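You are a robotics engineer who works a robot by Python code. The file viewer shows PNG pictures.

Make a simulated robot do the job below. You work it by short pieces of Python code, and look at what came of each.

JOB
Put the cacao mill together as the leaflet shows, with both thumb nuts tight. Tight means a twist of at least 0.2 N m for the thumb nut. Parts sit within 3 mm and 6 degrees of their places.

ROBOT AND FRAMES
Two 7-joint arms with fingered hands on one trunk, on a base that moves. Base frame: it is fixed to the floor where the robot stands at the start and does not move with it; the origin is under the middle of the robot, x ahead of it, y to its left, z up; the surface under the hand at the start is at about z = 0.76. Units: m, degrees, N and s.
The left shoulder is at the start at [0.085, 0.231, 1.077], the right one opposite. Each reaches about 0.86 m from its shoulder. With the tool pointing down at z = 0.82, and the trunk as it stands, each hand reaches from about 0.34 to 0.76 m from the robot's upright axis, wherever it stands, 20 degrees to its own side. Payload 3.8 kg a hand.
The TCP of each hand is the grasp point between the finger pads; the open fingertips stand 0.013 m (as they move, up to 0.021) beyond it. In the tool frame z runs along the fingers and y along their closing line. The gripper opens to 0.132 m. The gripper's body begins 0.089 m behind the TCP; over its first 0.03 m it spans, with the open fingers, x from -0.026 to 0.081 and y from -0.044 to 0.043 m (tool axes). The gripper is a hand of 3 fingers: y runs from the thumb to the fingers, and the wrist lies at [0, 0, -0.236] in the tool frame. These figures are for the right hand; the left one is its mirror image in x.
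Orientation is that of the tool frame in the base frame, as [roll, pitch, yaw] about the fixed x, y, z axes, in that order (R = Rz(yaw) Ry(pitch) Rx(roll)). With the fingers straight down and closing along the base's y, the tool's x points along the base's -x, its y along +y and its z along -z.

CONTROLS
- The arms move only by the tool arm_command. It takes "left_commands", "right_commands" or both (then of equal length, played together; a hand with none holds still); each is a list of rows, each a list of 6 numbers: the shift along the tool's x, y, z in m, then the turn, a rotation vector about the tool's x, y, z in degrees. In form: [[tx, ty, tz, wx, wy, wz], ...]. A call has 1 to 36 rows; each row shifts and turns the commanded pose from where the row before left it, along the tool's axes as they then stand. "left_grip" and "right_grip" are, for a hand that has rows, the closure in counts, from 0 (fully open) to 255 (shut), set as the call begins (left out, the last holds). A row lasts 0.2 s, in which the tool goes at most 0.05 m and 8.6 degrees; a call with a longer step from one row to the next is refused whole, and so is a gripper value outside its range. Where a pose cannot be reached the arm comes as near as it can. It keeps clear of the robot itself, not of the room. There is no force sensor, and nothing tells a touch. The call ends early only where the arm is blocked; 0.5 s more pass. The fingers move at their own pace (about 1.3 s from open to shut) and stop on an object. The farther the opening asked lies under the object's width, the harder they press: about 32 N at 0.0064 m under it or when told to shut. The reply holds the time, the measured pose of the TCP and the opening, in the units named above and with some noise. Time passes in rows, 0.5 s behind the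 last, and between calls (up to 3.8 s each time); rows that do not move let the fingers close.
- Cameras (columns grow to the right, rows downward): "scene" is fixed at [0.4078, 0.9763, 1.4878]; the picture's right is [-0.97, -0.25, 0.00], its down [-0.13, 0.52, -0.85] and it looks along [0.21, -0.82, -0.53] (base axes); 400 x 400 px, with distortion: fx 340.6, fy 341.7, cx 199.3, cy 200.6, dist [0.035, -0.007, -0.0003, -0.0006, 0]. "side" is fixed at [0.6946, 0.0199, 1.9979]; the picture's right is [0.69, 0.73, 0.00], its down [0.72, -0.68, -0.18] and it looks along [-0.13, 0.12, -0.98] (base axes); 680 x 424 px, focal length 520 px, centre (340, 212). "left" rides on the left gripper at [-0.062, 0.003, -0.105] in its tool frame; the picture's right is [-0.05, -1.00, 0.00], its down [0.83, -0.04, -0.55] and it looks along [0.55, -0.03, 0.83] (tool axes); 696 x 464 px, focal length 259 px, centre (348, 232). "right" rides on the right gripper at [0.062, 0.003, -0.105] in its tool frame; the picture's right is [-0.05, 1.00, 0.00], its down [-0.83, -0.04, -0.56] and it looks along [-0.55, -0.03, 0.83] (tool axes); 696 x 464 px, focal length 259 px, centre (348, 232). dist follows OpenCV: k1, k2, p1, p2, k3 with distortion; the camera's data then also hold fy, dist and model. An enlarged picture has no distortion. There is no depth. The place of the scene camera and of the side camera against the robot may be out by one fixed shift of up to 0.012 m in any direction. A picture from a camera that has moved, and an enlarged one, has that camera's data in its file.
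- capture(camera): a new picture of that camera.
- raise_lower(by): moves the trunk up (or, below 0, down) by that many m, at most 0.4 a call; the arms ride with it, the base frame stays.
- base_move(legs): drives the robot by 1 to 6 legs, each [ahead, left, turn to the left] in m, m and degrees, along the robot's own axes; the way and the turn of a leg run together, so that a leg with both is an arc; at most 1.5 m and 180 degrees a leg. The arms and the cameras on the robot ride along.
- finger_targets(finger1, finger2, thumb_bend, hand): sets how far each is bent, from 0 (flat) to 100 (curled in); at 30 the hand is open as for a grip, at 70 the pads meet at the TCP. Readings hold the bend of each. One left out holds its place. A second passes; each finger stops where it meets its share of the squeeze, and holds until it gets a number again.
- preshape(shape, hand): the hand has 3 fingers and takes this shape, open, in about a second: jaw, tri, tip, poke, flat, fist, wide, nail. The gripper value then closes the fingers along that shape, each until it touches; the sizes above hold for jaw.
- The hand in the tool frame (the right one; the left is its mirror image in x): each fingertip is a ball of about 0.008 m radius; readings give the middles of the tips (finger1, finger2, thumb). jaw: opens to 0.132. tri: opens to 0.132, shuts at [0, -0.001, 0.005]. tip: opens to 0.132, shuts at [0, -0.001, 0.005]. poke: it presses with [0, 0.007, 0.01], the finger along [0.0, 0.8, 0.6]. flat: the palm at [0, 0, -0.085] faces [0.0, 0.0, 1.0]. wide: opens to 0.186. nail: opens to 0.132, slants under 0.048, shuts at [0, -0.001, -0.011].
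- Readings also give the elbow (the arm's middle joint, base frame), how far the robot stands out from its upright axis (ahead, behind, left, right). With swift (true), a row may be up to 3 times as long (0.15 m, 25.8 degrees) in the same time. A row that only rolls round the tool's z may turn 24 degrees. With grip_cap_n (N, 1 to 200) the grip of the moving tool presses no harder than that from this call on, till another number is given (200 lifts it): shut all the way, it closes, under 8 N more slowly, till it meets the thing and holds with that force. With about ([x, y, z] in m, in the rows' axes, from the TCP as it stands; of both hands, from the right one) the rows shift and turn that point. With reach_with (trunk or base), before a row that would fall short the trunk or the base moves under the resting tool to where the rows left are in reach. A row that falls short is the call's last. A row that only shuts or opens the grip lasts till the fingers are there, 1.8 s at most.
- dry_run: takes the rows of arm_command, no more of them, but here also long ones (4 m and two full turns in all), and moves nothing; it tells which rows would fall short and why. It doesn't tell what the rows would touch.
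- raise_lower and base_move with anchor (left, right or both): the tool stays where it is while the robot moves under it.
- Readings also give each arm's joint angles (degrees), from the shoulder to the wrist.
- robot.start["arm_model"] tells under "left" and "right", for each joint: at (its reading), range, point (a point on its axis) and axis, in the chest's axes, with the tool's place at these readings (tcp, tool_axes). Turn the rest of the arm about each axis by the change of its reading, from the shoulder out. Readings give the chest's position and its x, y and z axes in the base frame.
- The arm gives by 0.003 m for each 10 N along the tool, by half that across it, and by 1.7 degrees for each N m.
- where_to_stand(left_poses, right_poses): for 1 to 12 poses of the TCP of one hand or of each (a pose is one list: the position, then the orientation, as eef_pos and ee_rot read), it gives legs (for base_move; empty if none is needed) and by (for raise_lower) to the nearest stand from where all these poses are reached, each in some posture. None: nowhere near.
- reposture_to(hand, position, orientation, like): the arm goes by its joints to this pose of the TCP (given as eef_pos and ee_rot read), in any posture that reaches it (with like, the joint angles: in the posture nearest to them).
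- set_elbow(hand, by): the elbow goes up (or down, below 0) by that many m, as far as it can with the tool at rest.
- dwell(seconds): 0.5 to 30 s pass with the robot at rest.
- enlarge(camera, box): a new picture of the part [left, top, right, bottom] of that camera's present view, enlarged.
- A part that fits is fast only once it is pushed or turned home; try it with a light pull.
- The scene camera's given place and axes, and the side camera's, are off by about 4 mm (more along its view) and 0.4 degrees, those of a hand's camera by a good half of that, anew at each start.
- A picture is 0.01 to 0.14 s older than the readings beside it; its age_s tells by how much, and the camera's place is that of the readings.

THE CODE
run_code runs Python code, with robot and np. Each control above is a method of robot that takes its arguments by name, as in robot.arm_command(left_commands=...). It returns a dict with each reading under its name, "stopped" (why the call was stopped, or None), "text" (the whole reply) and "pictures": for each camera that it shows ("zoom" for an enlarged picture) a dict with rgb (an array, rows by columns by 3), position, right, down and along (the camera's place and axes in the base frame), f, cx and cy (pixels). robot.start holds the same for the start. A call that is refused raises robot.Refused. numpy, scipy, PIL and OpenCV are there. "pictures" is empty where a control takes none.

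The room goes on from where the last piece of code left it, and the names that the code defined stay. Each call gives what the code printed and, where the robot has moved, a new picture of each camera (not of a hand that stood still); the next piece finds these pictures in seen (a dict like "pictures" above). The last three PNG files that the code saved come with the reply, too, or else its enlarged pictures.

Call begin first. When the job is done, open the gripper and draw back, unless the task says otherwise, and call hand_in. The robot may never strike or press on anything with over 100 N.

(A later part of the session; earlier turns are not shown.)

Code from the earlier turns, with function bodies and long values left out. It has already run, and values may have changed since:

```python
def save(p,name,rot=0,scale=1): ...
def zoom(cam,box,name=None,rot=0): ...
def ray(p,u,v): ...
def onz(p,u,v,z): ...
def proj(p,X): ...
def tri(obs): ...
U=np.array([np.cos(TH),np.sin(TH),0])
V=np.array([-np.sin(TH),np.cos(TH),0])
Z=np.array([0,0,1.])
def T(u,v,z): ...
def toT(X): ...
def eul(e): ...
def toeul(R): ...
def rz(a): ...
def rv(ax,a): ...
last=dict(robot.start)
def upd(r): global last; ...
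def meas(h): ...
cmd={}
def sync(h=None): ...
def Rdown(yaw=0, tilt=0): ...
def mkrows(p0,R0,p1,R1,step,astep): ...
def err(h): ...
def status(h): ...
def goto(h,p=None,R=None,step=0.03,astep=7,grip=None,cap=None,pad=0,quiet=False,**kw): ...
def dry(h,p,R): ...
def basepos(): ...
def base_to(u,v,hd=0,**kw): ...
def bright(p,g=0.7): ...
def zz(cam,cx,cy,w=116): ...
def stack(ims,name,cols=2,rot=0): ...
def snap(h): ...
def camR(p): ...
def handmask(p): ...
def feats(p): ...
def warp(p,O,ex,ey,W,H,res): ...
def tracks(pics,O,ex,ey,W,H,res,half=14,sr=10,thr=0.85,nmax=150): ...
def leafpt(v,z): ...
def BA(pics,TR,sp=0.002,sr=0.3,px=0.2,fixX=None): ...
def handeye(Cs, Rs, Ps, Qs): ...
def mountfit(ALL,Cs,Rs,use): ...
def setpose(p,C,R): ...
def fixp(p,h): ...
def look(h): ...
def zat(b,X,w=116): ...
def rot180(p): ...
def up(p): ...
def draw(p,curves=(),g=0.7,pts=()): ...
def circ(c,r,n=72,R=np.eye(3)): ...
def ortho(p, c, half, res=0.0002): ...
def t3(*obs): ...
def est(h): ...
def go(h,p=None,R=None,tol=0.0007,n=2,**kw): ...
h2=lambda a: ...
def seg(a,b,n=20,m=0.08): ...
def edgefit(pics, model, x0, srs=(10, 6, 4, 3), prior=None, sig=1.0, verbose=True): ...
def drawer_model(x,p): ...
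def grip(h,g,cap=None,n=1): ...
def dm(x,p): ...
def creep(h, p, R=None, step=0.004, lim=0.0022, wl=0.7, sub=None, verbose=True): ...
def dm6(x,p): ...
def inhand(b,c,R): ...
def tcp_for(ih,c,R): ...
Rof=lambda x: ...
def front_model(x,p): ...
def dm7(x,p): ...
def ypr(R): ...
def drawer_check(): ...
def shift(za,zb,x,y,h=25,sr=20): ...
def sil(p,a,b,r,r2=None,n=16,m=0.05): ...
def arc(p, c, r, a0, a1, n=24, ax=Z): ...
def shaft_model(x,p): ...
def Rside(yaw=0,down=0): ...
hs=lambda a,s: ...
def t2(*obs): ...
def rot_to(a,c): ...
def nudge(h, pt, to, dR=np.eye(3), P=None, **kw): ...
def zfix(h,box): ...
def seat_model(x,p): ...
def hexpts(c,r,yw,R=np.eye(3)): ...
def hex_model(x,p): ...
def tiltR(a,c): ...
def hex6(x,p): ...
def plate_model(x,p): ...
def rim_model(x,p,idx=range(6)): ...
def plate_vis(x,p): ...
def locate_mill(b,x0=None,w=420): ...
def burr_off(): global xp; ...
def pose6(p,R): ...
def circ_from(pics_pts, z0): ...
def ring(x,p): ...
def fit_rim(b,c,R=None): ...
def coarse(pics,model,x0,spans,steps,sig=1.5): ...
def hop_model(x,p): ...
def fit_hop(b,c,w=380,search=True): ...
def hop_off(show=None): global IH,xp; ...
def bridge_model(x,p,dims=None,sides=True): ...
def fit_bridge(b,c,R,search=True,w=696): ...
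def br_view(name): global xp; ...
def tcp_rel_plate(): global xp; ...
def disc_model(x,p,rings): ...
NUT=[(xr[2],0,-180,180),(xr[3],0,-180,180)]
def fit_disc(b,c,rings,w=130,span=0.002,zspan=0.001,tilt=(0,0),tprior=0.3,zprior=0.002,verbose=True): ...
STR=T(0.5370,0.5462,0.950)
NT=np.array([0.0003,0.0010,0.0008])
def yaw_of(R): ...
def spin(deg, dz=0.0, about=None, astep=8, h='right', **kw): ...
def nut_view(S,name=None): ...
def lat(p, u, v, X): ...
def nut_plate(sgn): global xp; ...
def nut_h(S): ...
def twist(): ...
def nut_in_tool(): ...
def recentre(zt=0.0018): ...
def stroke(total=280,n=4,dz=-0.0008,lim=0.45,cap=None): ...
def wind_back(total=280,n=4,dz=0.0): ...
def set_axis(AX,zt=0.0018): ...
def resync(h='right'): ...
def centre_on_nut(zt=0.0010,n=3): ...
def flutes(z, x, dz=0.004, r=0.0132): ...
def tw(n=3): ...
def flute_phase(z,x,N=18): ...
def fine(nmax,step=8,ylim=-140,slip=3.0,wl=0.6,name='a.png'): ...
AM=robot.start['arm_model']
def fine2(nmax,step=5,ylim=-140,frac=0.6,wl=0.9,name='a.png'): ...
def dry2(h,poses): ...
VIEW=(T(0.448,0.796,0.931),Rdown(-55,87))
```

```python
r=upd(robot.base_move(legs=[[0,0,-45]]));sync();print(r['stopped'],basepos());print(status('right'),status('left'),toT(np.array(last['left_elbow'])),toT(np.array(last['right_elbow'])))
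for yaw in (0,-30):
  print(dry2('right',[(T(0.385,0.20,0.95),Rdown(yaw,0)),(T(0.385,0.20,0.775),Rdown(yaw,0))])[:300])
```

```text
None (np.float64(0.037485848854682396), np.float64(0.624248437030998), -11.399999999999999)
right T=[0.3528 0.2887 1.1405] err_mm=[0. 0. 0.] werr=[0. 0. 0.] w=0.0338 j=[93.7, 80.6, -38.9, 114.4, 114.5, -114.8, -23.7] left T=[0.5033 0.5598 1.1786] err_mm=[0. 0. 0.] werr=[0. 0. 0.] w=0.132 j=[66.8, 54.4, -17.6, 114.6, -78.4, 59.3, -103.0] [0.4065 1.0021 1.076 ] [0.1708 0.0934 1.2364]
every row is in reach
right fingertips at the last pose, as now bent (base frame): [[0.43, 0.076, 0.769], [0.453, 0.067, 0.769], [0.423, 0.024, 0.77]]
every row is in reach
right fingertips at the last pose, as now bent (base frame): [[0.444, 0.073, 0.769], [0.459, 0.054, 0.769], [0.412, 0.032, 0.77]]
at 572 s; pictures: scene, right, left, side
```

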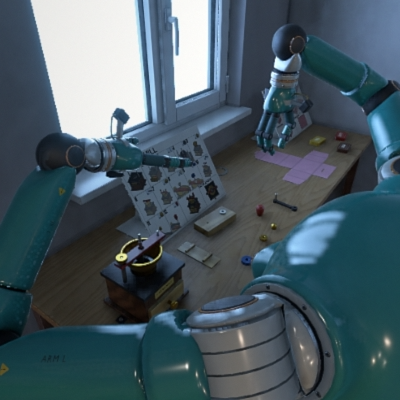

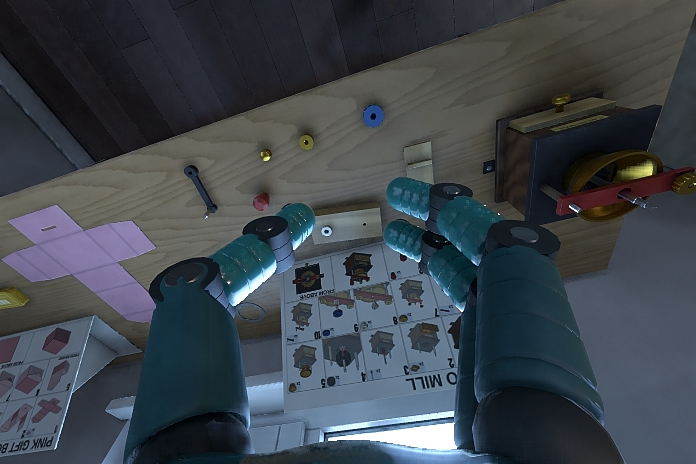

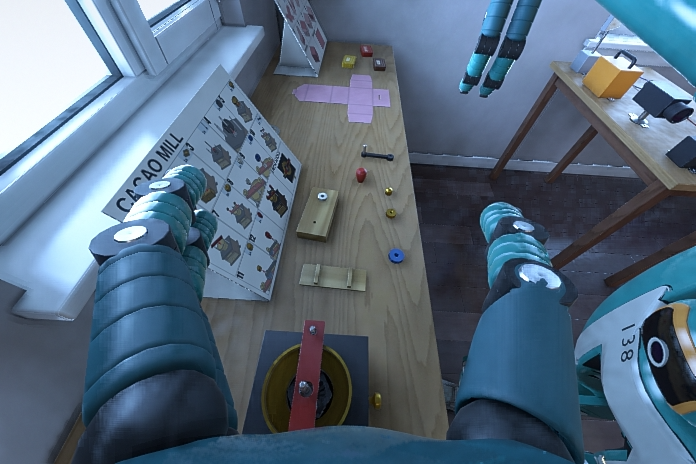

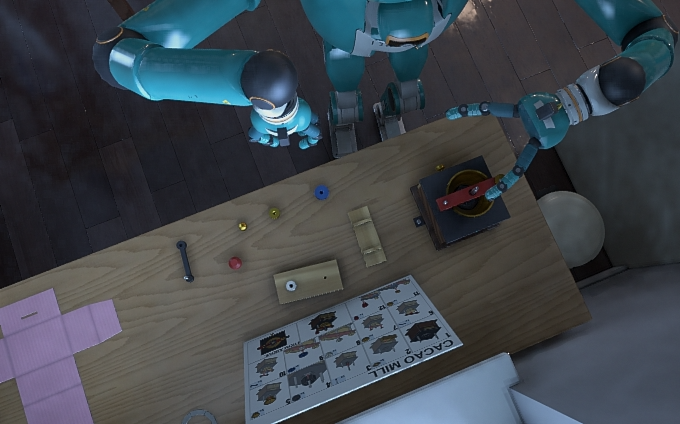

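```python
R=Rdown(0,0)
goto('right',T(0.385,0.20,0.95),R,grip=175,cap=10)
go('right',T(0.385,0.20,0.83),R)
b=look('right');c=T(0.385,0.20,0.7744)
z=up(zat(b,c,160));save(z,'a.png')
x,z=fit_disc(b,c,NUT,w=110,span=0.008,zspan=0.0,zprior=0.0005);print(x)
stack([draw(z,[m for m in [circ(T(*x[:3]),0.0127)]])],'a.png',cols=1)
```

```text
right T=[0.3833 0.2009 0.948 ] err_mm=[-1.7  0.9 -2. ] werr=[-0.1  0.1  0. ] w=0.0409 j=[70.4, 87.8, -52.5, 112.8, 94.8, -88.2, -58.4]
right at [0.3856 0.1998 0.8311] e=[ 0.6 -0.2  1.1] w=[ 0.16 -0.39 -0.22] wid=0.0409 j=[61.0, 81.7, -59.4, 110.1, 82.9, -75.5, -57.7]
fit [ 0.3891  0.2     0.7746 -0.0374 -0.0217] med px 0.08 inl 1.0
[ 0.3891  0.2     0.7746 -0.0374 -0.0217]
at 576 s; pictures: scene, right, side, a.png
```

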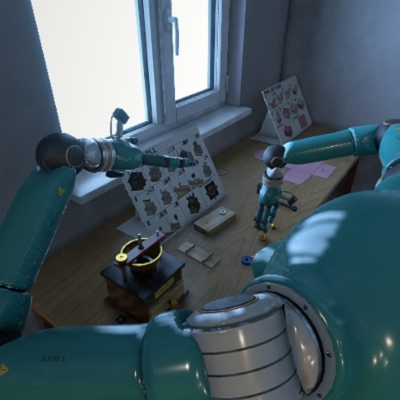

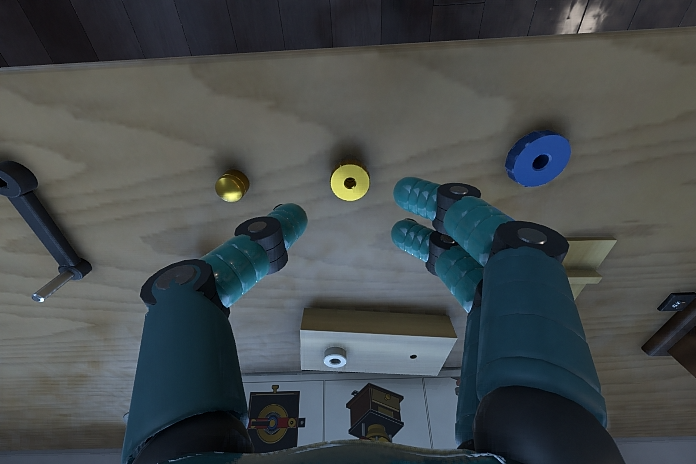

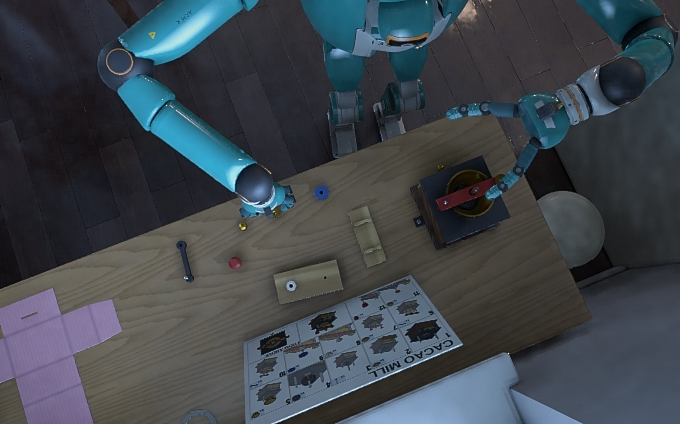

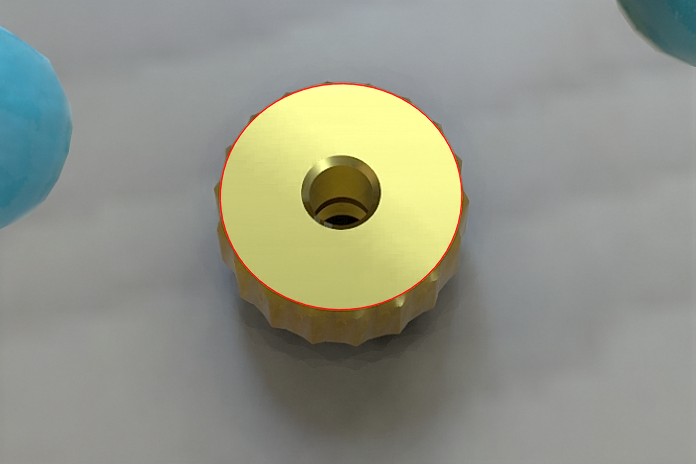

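```python
def servo(c,rings,tt,R,w=130,n=4,tol=0.0005,zprior=0.002):
    # bring the disc centre (near c) to the tool point tt
    for i in range(n):
        b=look('right');P,Q=b['tcp'];x,z=fit_disc(b,c,rings,w=w,verbose=False,zprior=zprior)
        c=T(*x[:3]);t=Q.T@(c-P);d=Q@(t-tt);print('in tool',np.round(t*1e3,2),np.round(x,4))
        if np.linalg.norm(d)<tol or i==n-1: break
        if np.linalg.norm(d)>0.03: print('far');break
        goto('right',cmd['right'][0]+d,R,step=0.008,pad=1,quiet=True)
    return c,z
c=T(*x[:3]);go('right',c-R@np.array([0,0.001,0.022]),R,step=0.015)
c,z=servo(c,NUT,np.array([0,0.001,0.022]),R,n=2)
c,z=servo(c,NUT,np.array([0,0.001,0.0009]),R,n=4)
stack([draw(z)],'a.png',cols=1)
```

```text
right at [0.3886 0.1981 0.7958] e=[-0.5 -0.9 -0.8] w=[-0.15  0.1  -0.13] wid=0.0409 j=[59.1, 78.1, -61.0, 106.5, 79.5, -73.5, -58.3]
in tool [ 0.63  1.7  21.79] [ 0.3879  0.1998  0.774   0.0487 -0.0226]
in tool [ 0.09  0.79 21.63] [ 0.3886  0.2006  0.7741  0.0438 -0.0008]
in tool [ 0.06  0.79 21.68] [0.3887 0.2006 0.774  0.0512 0.0292]
in tool [0.26 1.2  1.61] [0.3889 0.2002 0.7739 0.0131 0.0192]
in tool [-0.5   1.76  0.66] [0.3894 0.2018 0.7738 0.0177 0.022 ]
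in tool [0.26 1.31 0.63] [0.389  0.2009 0.7746 0.0243 0.0552]
at 581 s; pictures: scene, right, side, a.png
```

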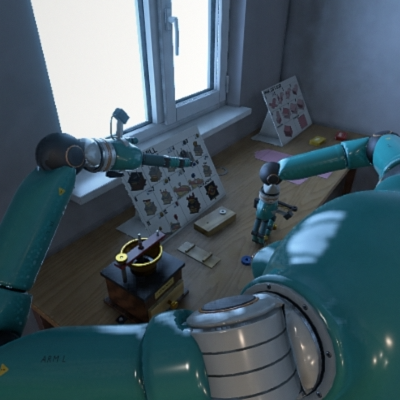

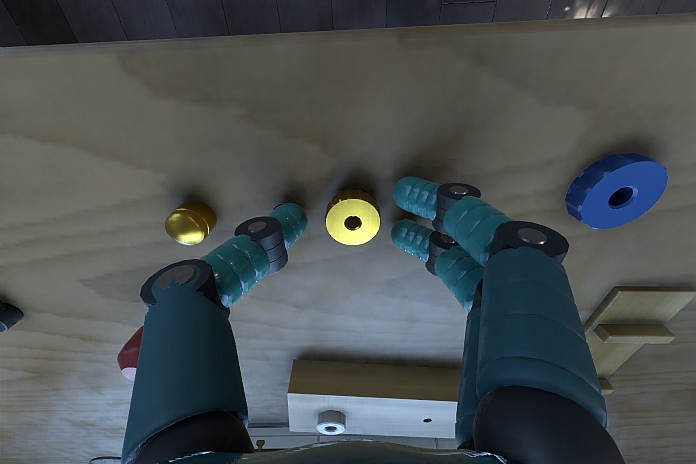

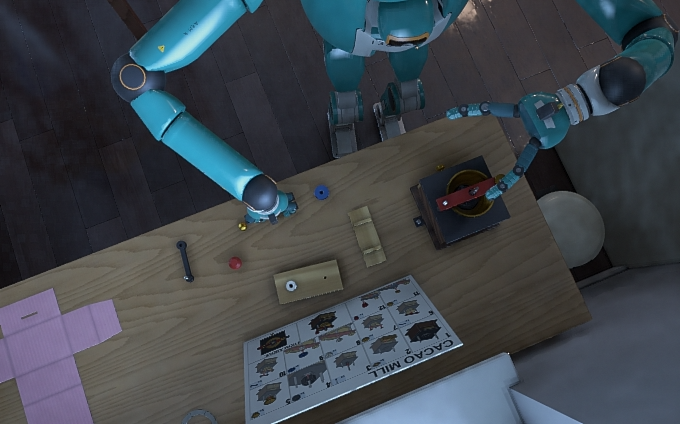

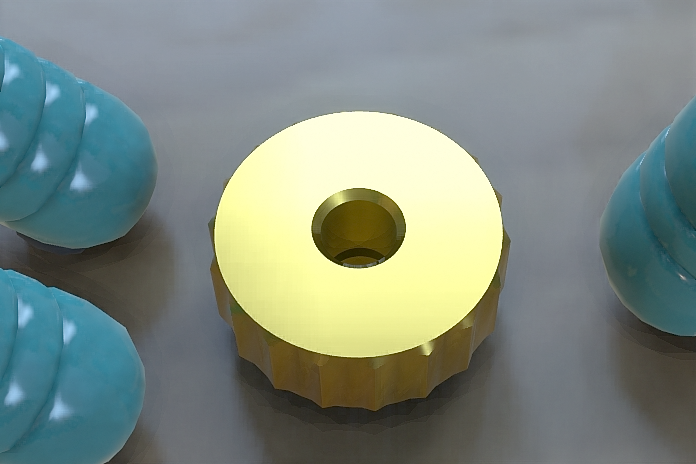

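```python
grip('right',255,cap=10,n=2);resync();cmd['right']=(cmd['right'][0],R)
goto('right',cmd['right'][0]+Z*0.03,R,step=0.008)
b=look('right');P,Q=b['tcp'];x,z=fit_disc(b,P+Q@NT,NUT,tprior=5);print(Q.T@(T(*x[:3])-P)*1e3,x)
stack([draw(z)],'a.png',cols=1)
```

```text
grip 255 w 0.0211 [64.0, 64.0, 64.0] [[0.012, 0.0182, 0.0046], [-0.0121, 0.0181, 0.0049], [-0.0004, -0.0184, 0.0035]] None
right T=[0.3887 0.1998 0.8052] err_mm=[-0.6  0.1 -0.2] werr=[-0.1 -0.   0.3] w=0.0192 j=[59.3, 78.7, -60.1, 107.4, 80.2, -74.5, -58.5]
fit [ 0.3892  0.2019  0.8044  0.5255 -0.1244] med px 0.13 inl 1.0
[0.1404 1.9798 0.406 ] [ 0.3892  0.2019  0.8044  0.5255 -0.1244]
at 584 s; pictures: scene, right, side, a.png
```

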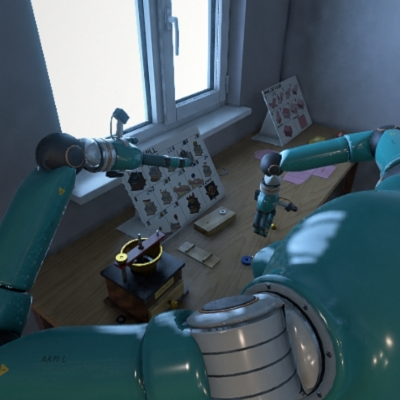

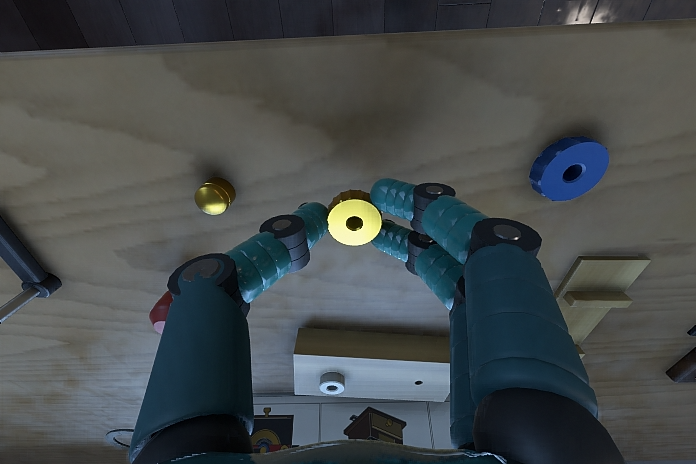

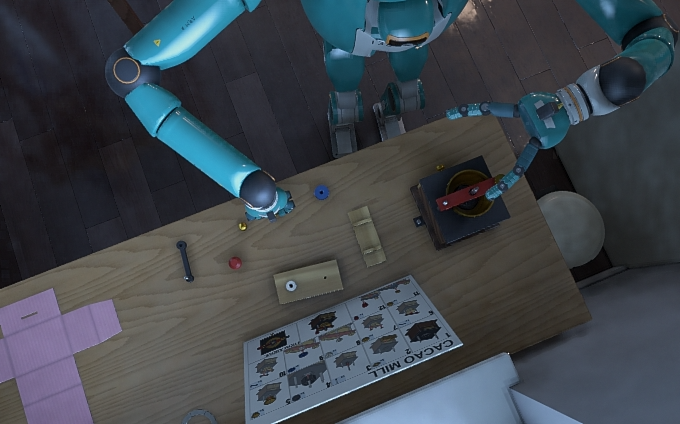

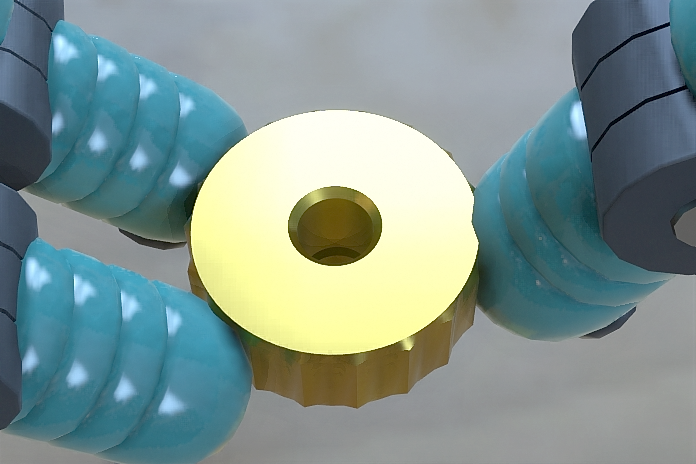

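```python
NT=np.array([0.0002,0.0018,0.0005])
def to_mill(hd=32):
    dh=hd-basepos()[2]
    r=upd(robot.base_move(legs=[[0,0,float(dh)]]));sync();print(r['stopped'],basepos())
    r=upd(robot.raise_lower(by=-0.08));sync();print(status('right'),status('left'))
def viewer(p=None,R=None):
    resync('left');goto('left',T(0.44,0.83,1.0),Rdown(-55,80),quiet=True)
    go('left',VIEW[0] if p is None else p,VIEW[1] if R is None else R,n=0)
def to_parts(hd=-12):
    resync('left');goto('left',T(0.44,0.83,1.0),Rdown(-55,80),quiet=True);goto('left',T(0.42,0.90,1.10),Rdown(-45,70),quiet=True)
    r=upd(robot.raise_lower(by=0.08));sync()
    print(status('left'),status('right'))
    if last['left_eef_pos'][2]<1.12 or last['right_eef_pos'][2]<1.08: print('too low');return
    dh=hd-basepos()[2]
    r=upd(robot.base_move(legs=[[0,0,float(dh)]]));sync();print(r['stopped'],basepos())
goto('right',T(0.38,0.22,0.95),Rdown(0,0));goto('right',T(0.36,0.27,1.12),Rdown(-10,0))
to_mill()
```

```text
right T=[0.3787 0.2229 0.949 ] err_mm=[-1.3  2.9 -1. ] werr=[-0.1  0.1  0.3] w=0.0192 j=[72.9, 87.8, -53.0, 116.8, 95.3, -88.6, -54.1]
right T=[0.3584 0.2717 1.1201] err_mm=[-1.6  1.7  0.1] werr=[-0.5 -0.3  0.2] w=0.0192 j=[98.4, 86.5, -49.6, 115.2, 114.0, -108.3, -33.7]
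None (np.float64(0.042000025502656746), np.float64(0.6258831263564917), 31.700000000000003)
right T=[0.5143 0.5868 1.0395] err_mm=[0. 0. 0.] werr=[0. 0. 0.] w=0.0194 j=[100.3, 88.9, -32.2, 120.0, 117.5, -115.2, -26.9] left T=[0.4216 0.8956 1.1005] err_mm=[0. 0. 0.] werr=[0. 0. 0.] w=0.132 j=[77.2, 59.2, -11.8, 122.1, -80.0, 60.9, -94.9]
at 592 s; pictures: scene, right, left, side
```

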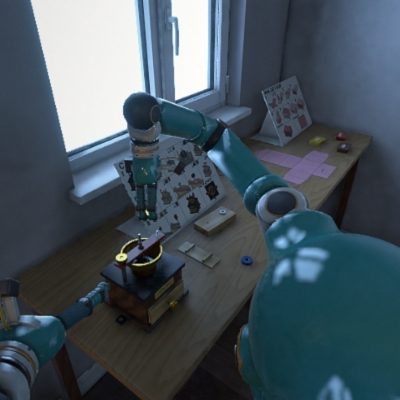

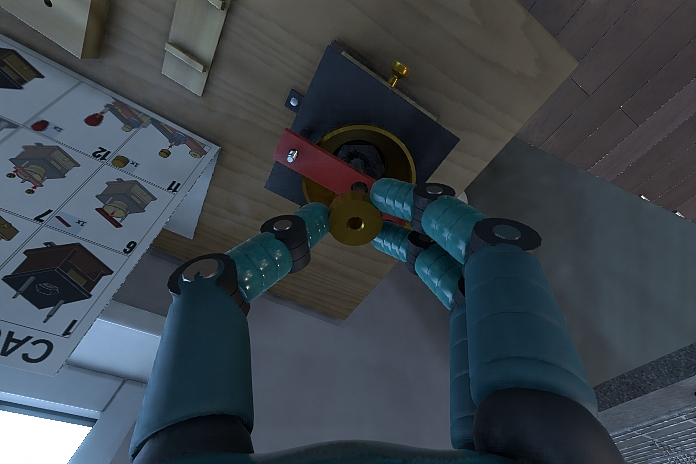

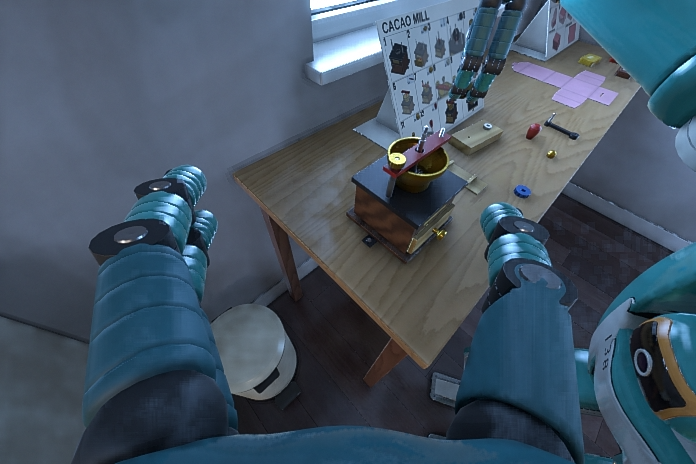

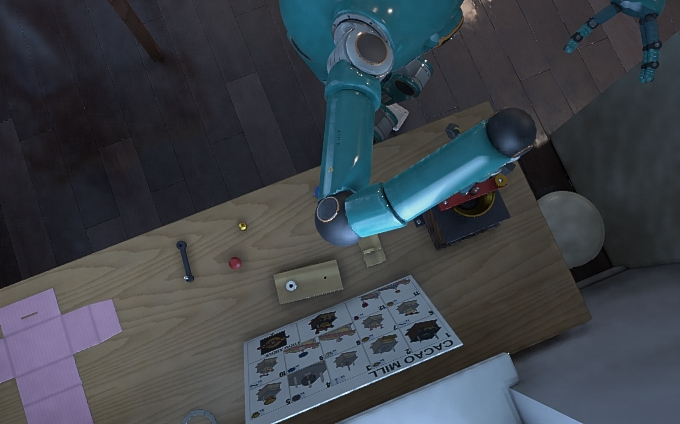

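```python
VIEW2=(T(0.43,0.745,0.931),Rdown(-57,87))
viewer(*VIEW2)
print(toT(STR))
R=Rdown(140,0);c=T(0.5371,0.547,1.0)
print(dry2('right',[(T(0.537,0.547,1.03),Rdown(60,0)),(c,R),(c-Z*0.05,R)])[:200])
goto('right',T(0.537,0.547,1.03),Rdown(70,0));goto('right',T(0.537,0.547,1.02),R)
go('right',T(0.5371,0.547,0.98)-R@NT,R,step=0.015)
xp=np.array([0.5375,0.609,0.8708,-0.32]);d=nut_plate(-1);print(xp)
b,zs,zl=nut_view(STR,'a.png');save(look('left'),'l.png')
```

```text
left at [0.4318 0.7462 0.9318] e=[1.8 1.2 0.8] w=[ 0.02 -0.19  0.09] wid=0.132 j=[53.2, 33.1, -30.3, 122.5, -92.8, 40.9, -124.5]
[0.537  0.5462 0.95  ]
every row is in reach
right fingertips at the last pose, as now bent (base frame): [[0.688, 0.297, 0.944], [0.676, 0.318, 0.945], [0.713, 0.324, 0.945]]
right T=[0.5376 0.5463 1.0294] err_mm=[ 0.6 -0.7 -0.6] werr=[ 0.2 -0.2 -0. ] w=0.0194 j=[94.4, 100.1, -33.9, 119.2, 117.0, -109.2, -76.5]
right T=[0.5371 0.5469 1.018 ] err_mm=[ 0.1 -0.1 -2. ] werr=[0.1 0.1 0. ] w=0.0194 j=[87.0, 99.0, -27.7, 120.2, 115.7, -108.9, -145.7]
right at [0.5373 0.5482 0.9789] e=[-0.8 -0.3 -1.6] w=[ 0.04  0.12 -0.24] wid=0.0194 j=[80.6, 101.2, -28.9, 123.7, 112.7, -101.5, -147.0]
nut-stud by plate [ -0.7451  -0.6729 107.7974]
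[ 0.5375  0.6094  0.8706 -0.4558]
at 601 s; pictures: scene, right, left, side, a.png, l.png
```

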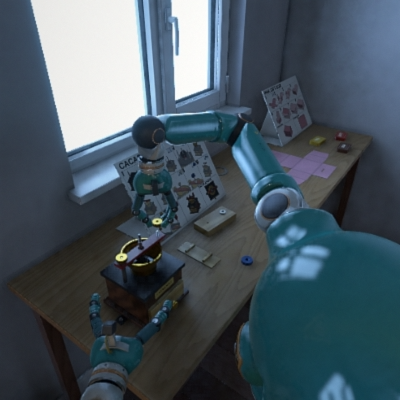

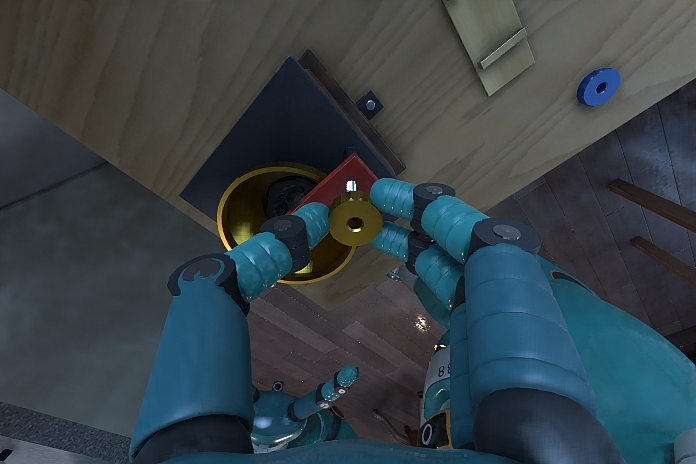

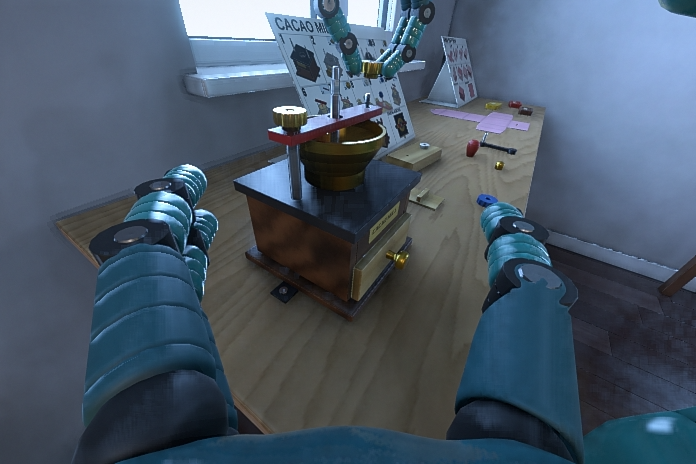

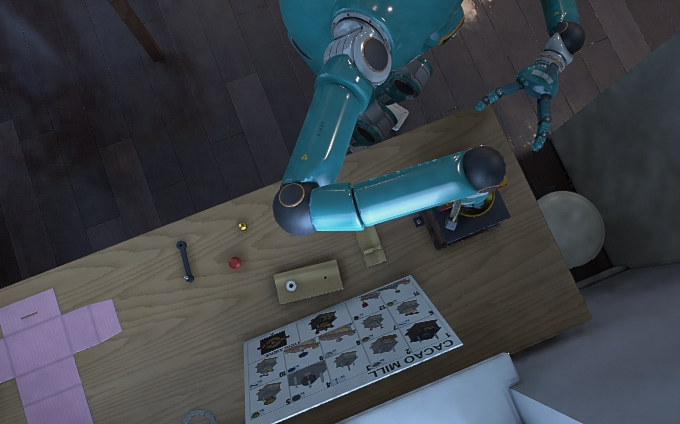

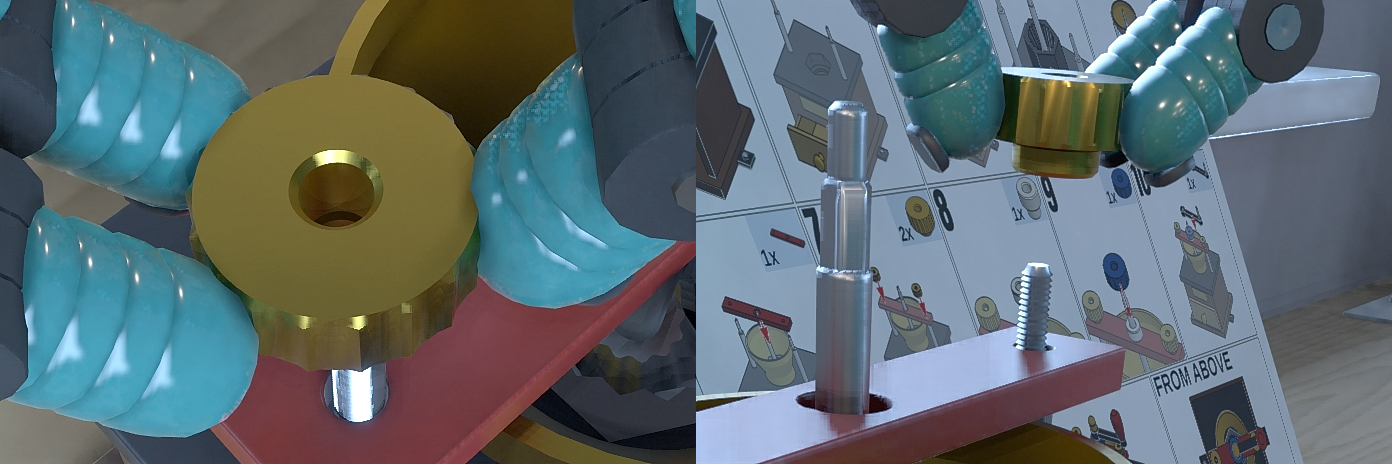

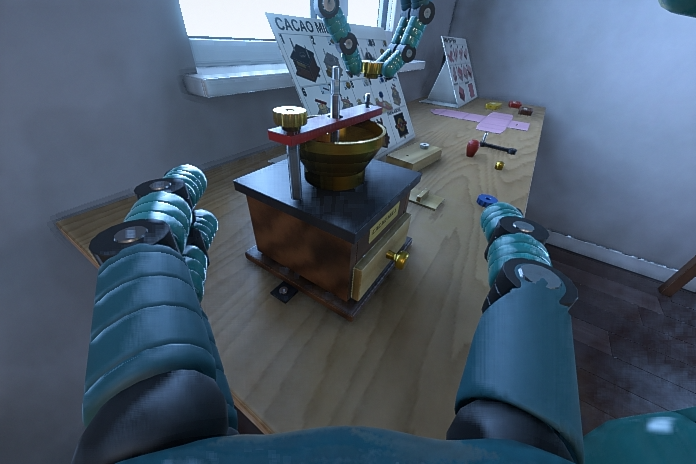

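```python
p,R=cmd['right'];goto('right',p-Z*0.011,R,step=0.006,pad=1)
d=nut_plate(-1)
b=look('right');P,Q=b['tcp'];x,z=fit_disc(b,P+Q@NT,NUT,tprior=5);c=T(*x[:3]);print(Q.T@(c-P)*1e3)
zs=up(zat(b,c-Z*0.012,130));zl=zat(look('left'),STR+Z*0.002,70)
stack([draw(zs,[seg(c,c-Z*0.035),circ(T(x[0],x[1],0.936),0.0033)]),draw(zl,[seg(STR-Z*0.014,STR+Z*0.02)])],'a.png')
```

```text
right T=[0.5382 0.5478 0.9694] err_mm=[ 0.1 -0.7 -0.1] werr=[ 0.1  0.2 -0.3] w=0.0194 j=[79.0, 101.7, -29.4, 124.6, 111.7, -99.6, -147.2]
nut-stud by plate [-0.5804 -0.9339 97.9289]
fit [ 0.536   0.5463  0.9691 -0.9228  0.4736] med px 0.07 inl 0.97
[-0.1215  2.3473  0.1324]
at 602 s; pictures: scene, right, side, a.png
```

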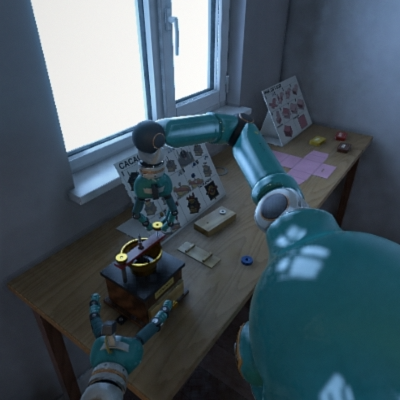

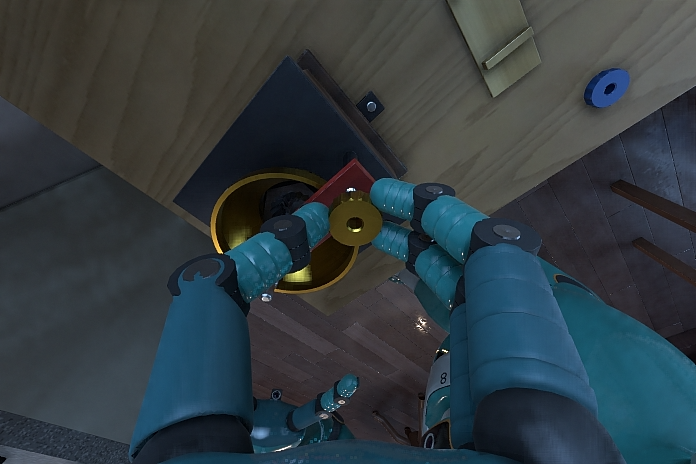

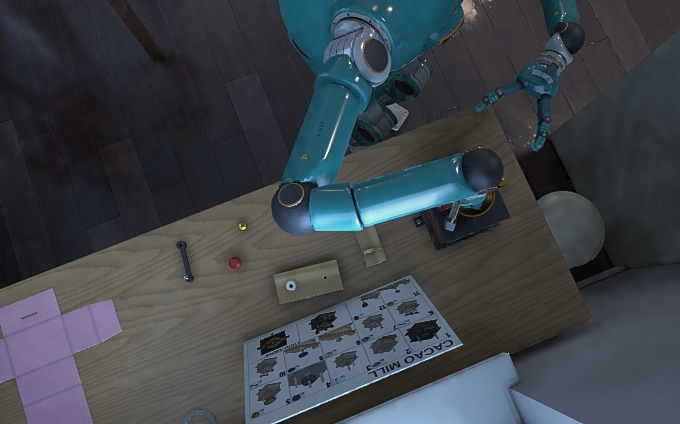

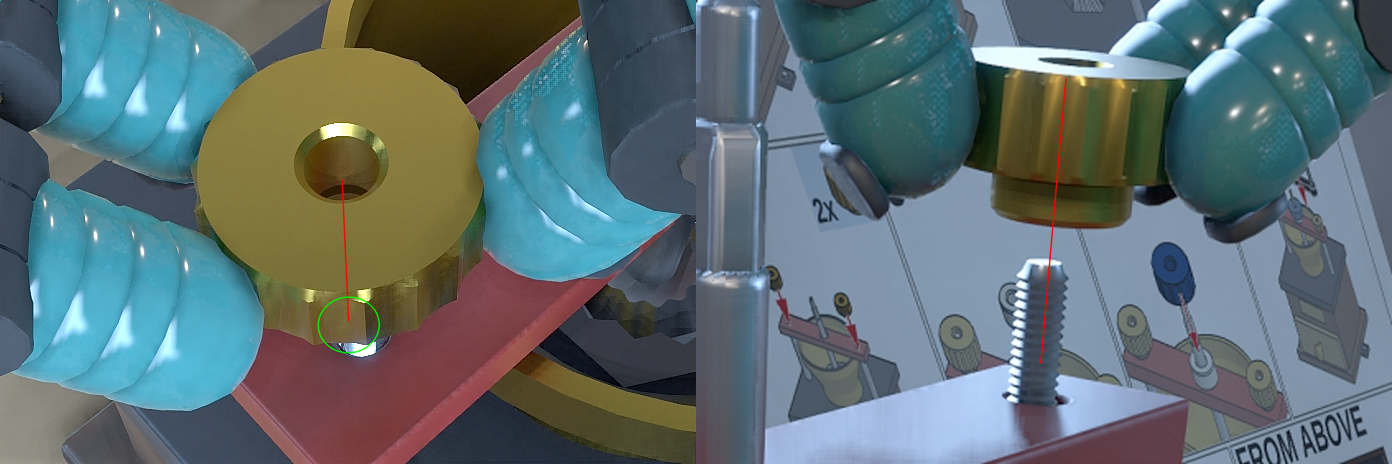

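```python
a1,_,n1=lat(zs,361,335,c);a1s,_,_=lat(zs,349,335,c)
l1,_,n2=lat(zl,1044-696,265,STR);l2,zc,_=lat(zl,1061-696,213,STR)
print(a1-a1s,toT(n1),l1-l2,toT(n2),zc)
d=np.linalg.solve(np.array([n1[:2],n2[:2]]),[a1-a1s,l1-l2]);print(toT(np.r_[d,0])*1e3)
```

```text
0.0013187399487413305 [0.6424 0.7664 0.    ] -0.0013994178558183624 [-0.876  -0.4823  0.    ] 0.9542327281459511
[1.2072 0.7088 0.    ]
at 602 s; pictures: none, as the robot has not moved
```

```python
NT=np.array([0.0,0.0022,0.0003])
def look_nut(S,sgn,name='a.png'):
    b=look('right');P,Q=b['tcp'];x,z=fit_disc(b,P+Q@NT,NUT,tprior=5,verbose=False);c=T(*x[:3]);print('in tool',np.round(Q.T@(c-P)*1e3,1),np.round(x,4),'lag',np.round(twist()[0],1))
    zs=up(zat(b,c-Z*0.012,130));zl=zat(look('left'),S+Z*0.002,70)
    ims=[draw(zs,[circ(T(x[0],x[1],0.936),0.0033)]),draw(zl)]
    if name: stack(ims,name)
    return ims
p,R=cmd['right'];goto('right',p+U*0.0011+V*0.0009-Z*0.002,R,pad=1)
nut_plate(-1);ims=look_nut(STR,-1)
```

```text
right T=[0.54   0.5477 0.9667] err_mm=[ 0.8 -1.7 -0.8] werr=[ 0.1  0.2 -0.3] w=0.0194 j=[78.8, 101.4, -29.6, 124.4, 111.3, -99.5, -147.3]
nut-stud by plate [ 0.3841 -0.7452 95.8925]
in tool [-0.1  2.4  0.1] [ 0.5378  0.5468  0.9665 -0.9356  0.5295] lag [ 0.2 -0.8 -0.9]
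at 602 s; pictures: scene, side, a.png
```

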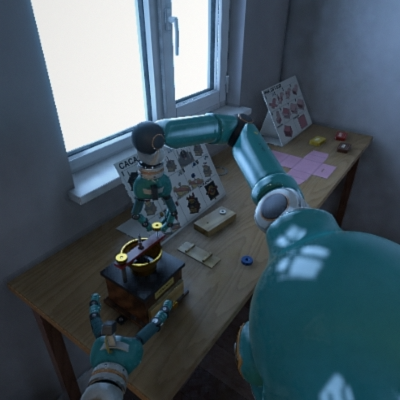

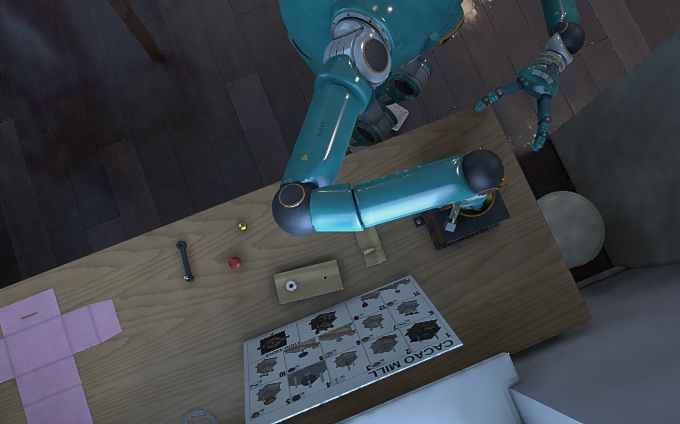

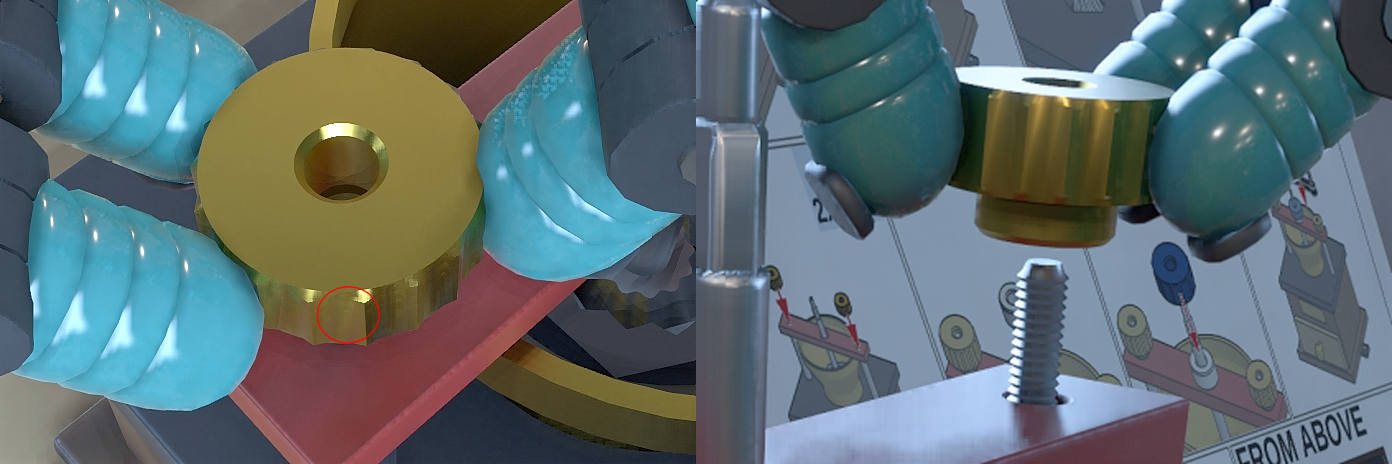

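```python
p,R=cmd['right'];goto('right',p-U*0.0003+V*0.0006-Z*0.001,R,pad=1,quiet=True)
ims=[]
for i in range(4):
    p,R=cmd['right'];goto('right',p-Z*0.002,R,pad=1,quiet=True)
    nut_plate(-1);im=look_nut(STR,-1,None);ims.append(im[1])
    if twist()[0][2]>1.2:break
stack(ims,'a.png')
```

```text
nut-stud by plate [-0.2931  0.1774 93.3681]
in tool [-0.1  2.4  0.1] [ 0.5368  0.5479  0.9648 -0.937   0.5269] lag [-0.5 -0.4  0.3]
nut-stud by plate [-0.1693  0.5252 90.9313]
in tool [-0.1  2.4  0.1] [ 0.5368  0.5479  0.9618 -1.1462  0.14  ] lag [-0.5 -0.4 -0.6]
nut-stud by plate [-0.8468 -0.2212 90.0393]
in tool [-0.2  2.3  0.1] [ 0.537   0.5478  0.961  -1.8363  0.173 ] lag [-0.3 -0.5  0.6]
nut-stud by plate [-0.7001 -0.2001 87.882 ]
in tool [-0.1  2.3  0.1] [ 0.5365  0.5476  0.9586 -1.5541  0.2692] lag [-0.7 -0.7  0.2]
at 605 s; pictures: scene, right, side, a.png
```

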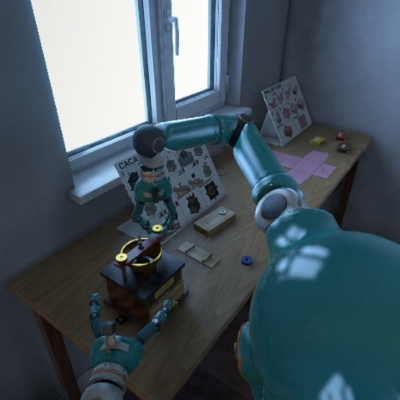

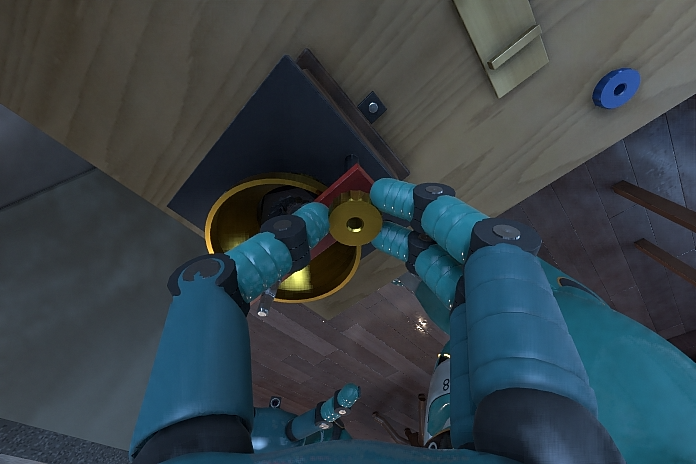

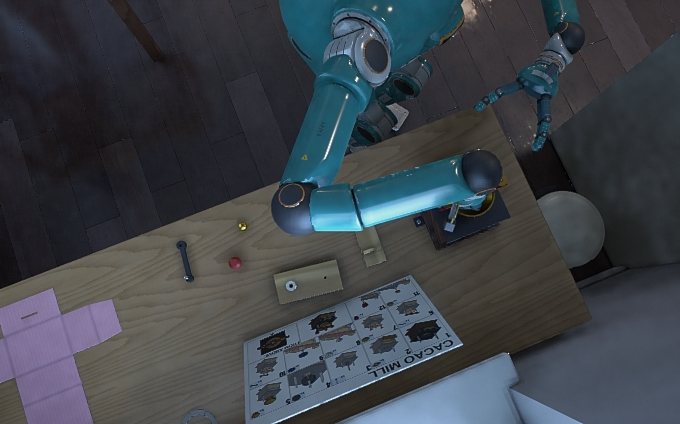

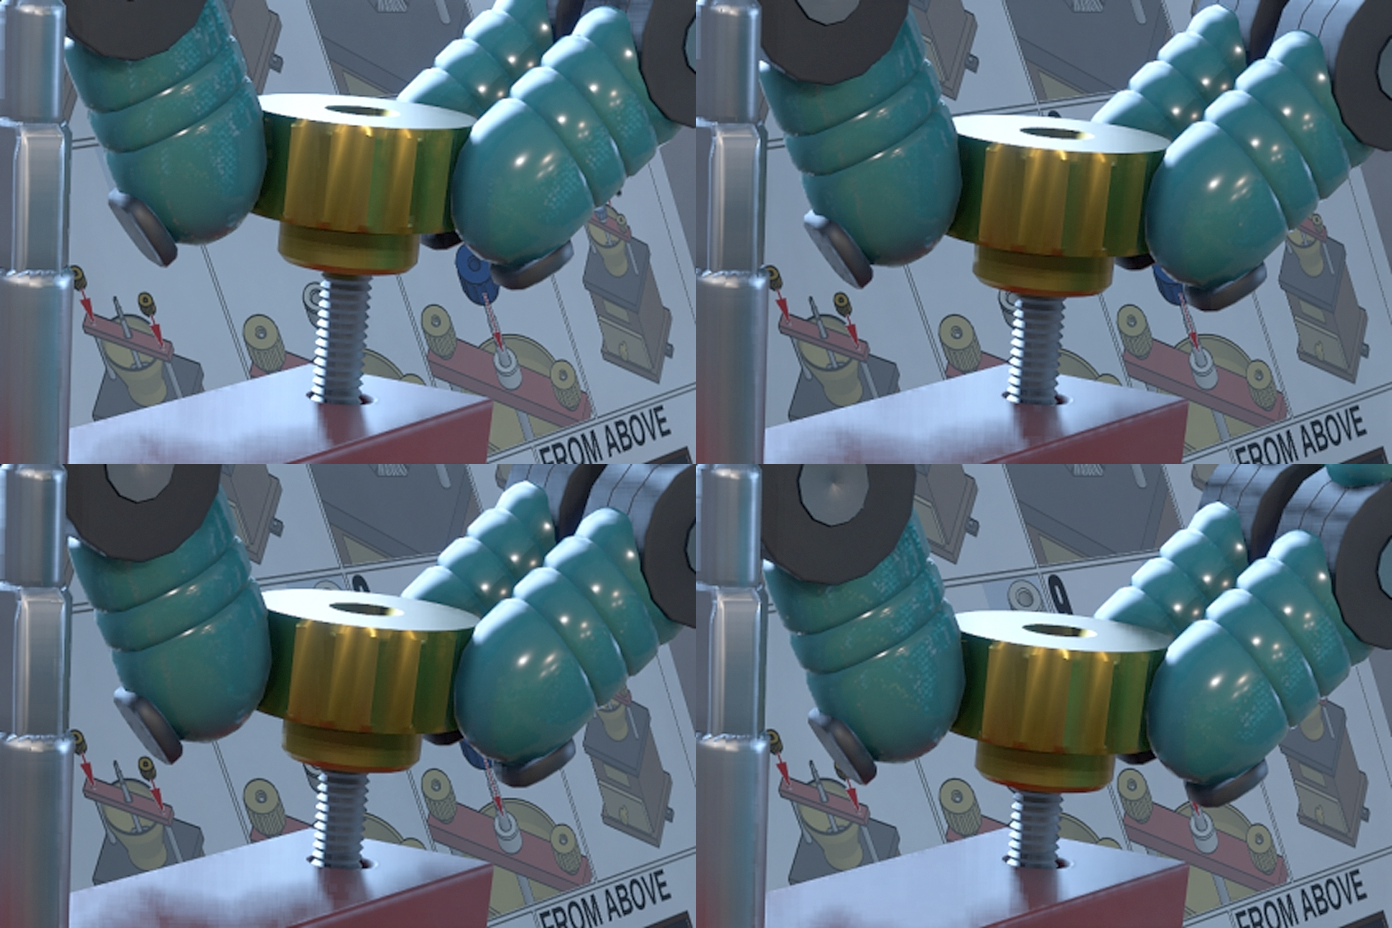

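```python
p,R=cmd['right'];goto('right',p+U*0.0005+V*0.0003-Z*0.002,R,pad=1,quiet=True)
ims=[];hs_=[]
for i in range(5):
    p,R=cmd['right'];goto('right',p-Z*0.001,R,pad=1,quiet=True)
    d=nut_plate(-1);im=look_nut(STR,-1,None);ims.append(im[1]);hs_.append(d[2])
    if len(hs_)>=3 and hs_[-3]-hs_[-1]<0.0008:break
stack(ims[-4:],'a.png')
```

```text
nut-stud by plate [ 0.2597  0.2093 84.1955]
in tool [-0.1  2.4  0.1] [ 0.5377  0.5478  0.9552 -0.9076  0.14  ] lag [-0.1 -0.8 -0.2]
nut-stud by plate [-0.0961 -0.0564 83.3178]
in tool [-0.   2.2  0.2] [0.5374 0.5471 0.9542 0.0211 0.1138] lag [-0.6 -1.6 -0.1]
nut-stud by plate [ 0.2437 -0.1173 83.1177]
in tool [-0.1  2.4 -0.2] [ 0.5374  0.5471  0.9543 -0.024  -0.0268] lag [-0.4 -1.4  0.6]
nut-stud by plate [ 0.5882  0.5271 81.3948]
in tool [-0.   2.3 -0.5] [ 0.538   0.5482  0.9534 -0.0448  0.0878] lag [ 0.1 -0.3  0.3]
nut-stud by plate [ 0.2594  0.3036 81.239 ]
in tool [-0.   2.4 -1. ] [ 0.5379  0.5482  0.9533 -0.0214  0.0638] lag [ 0.1 -0.3  0.8]
at 608 s; pictures: scene, right, side, a.png
```

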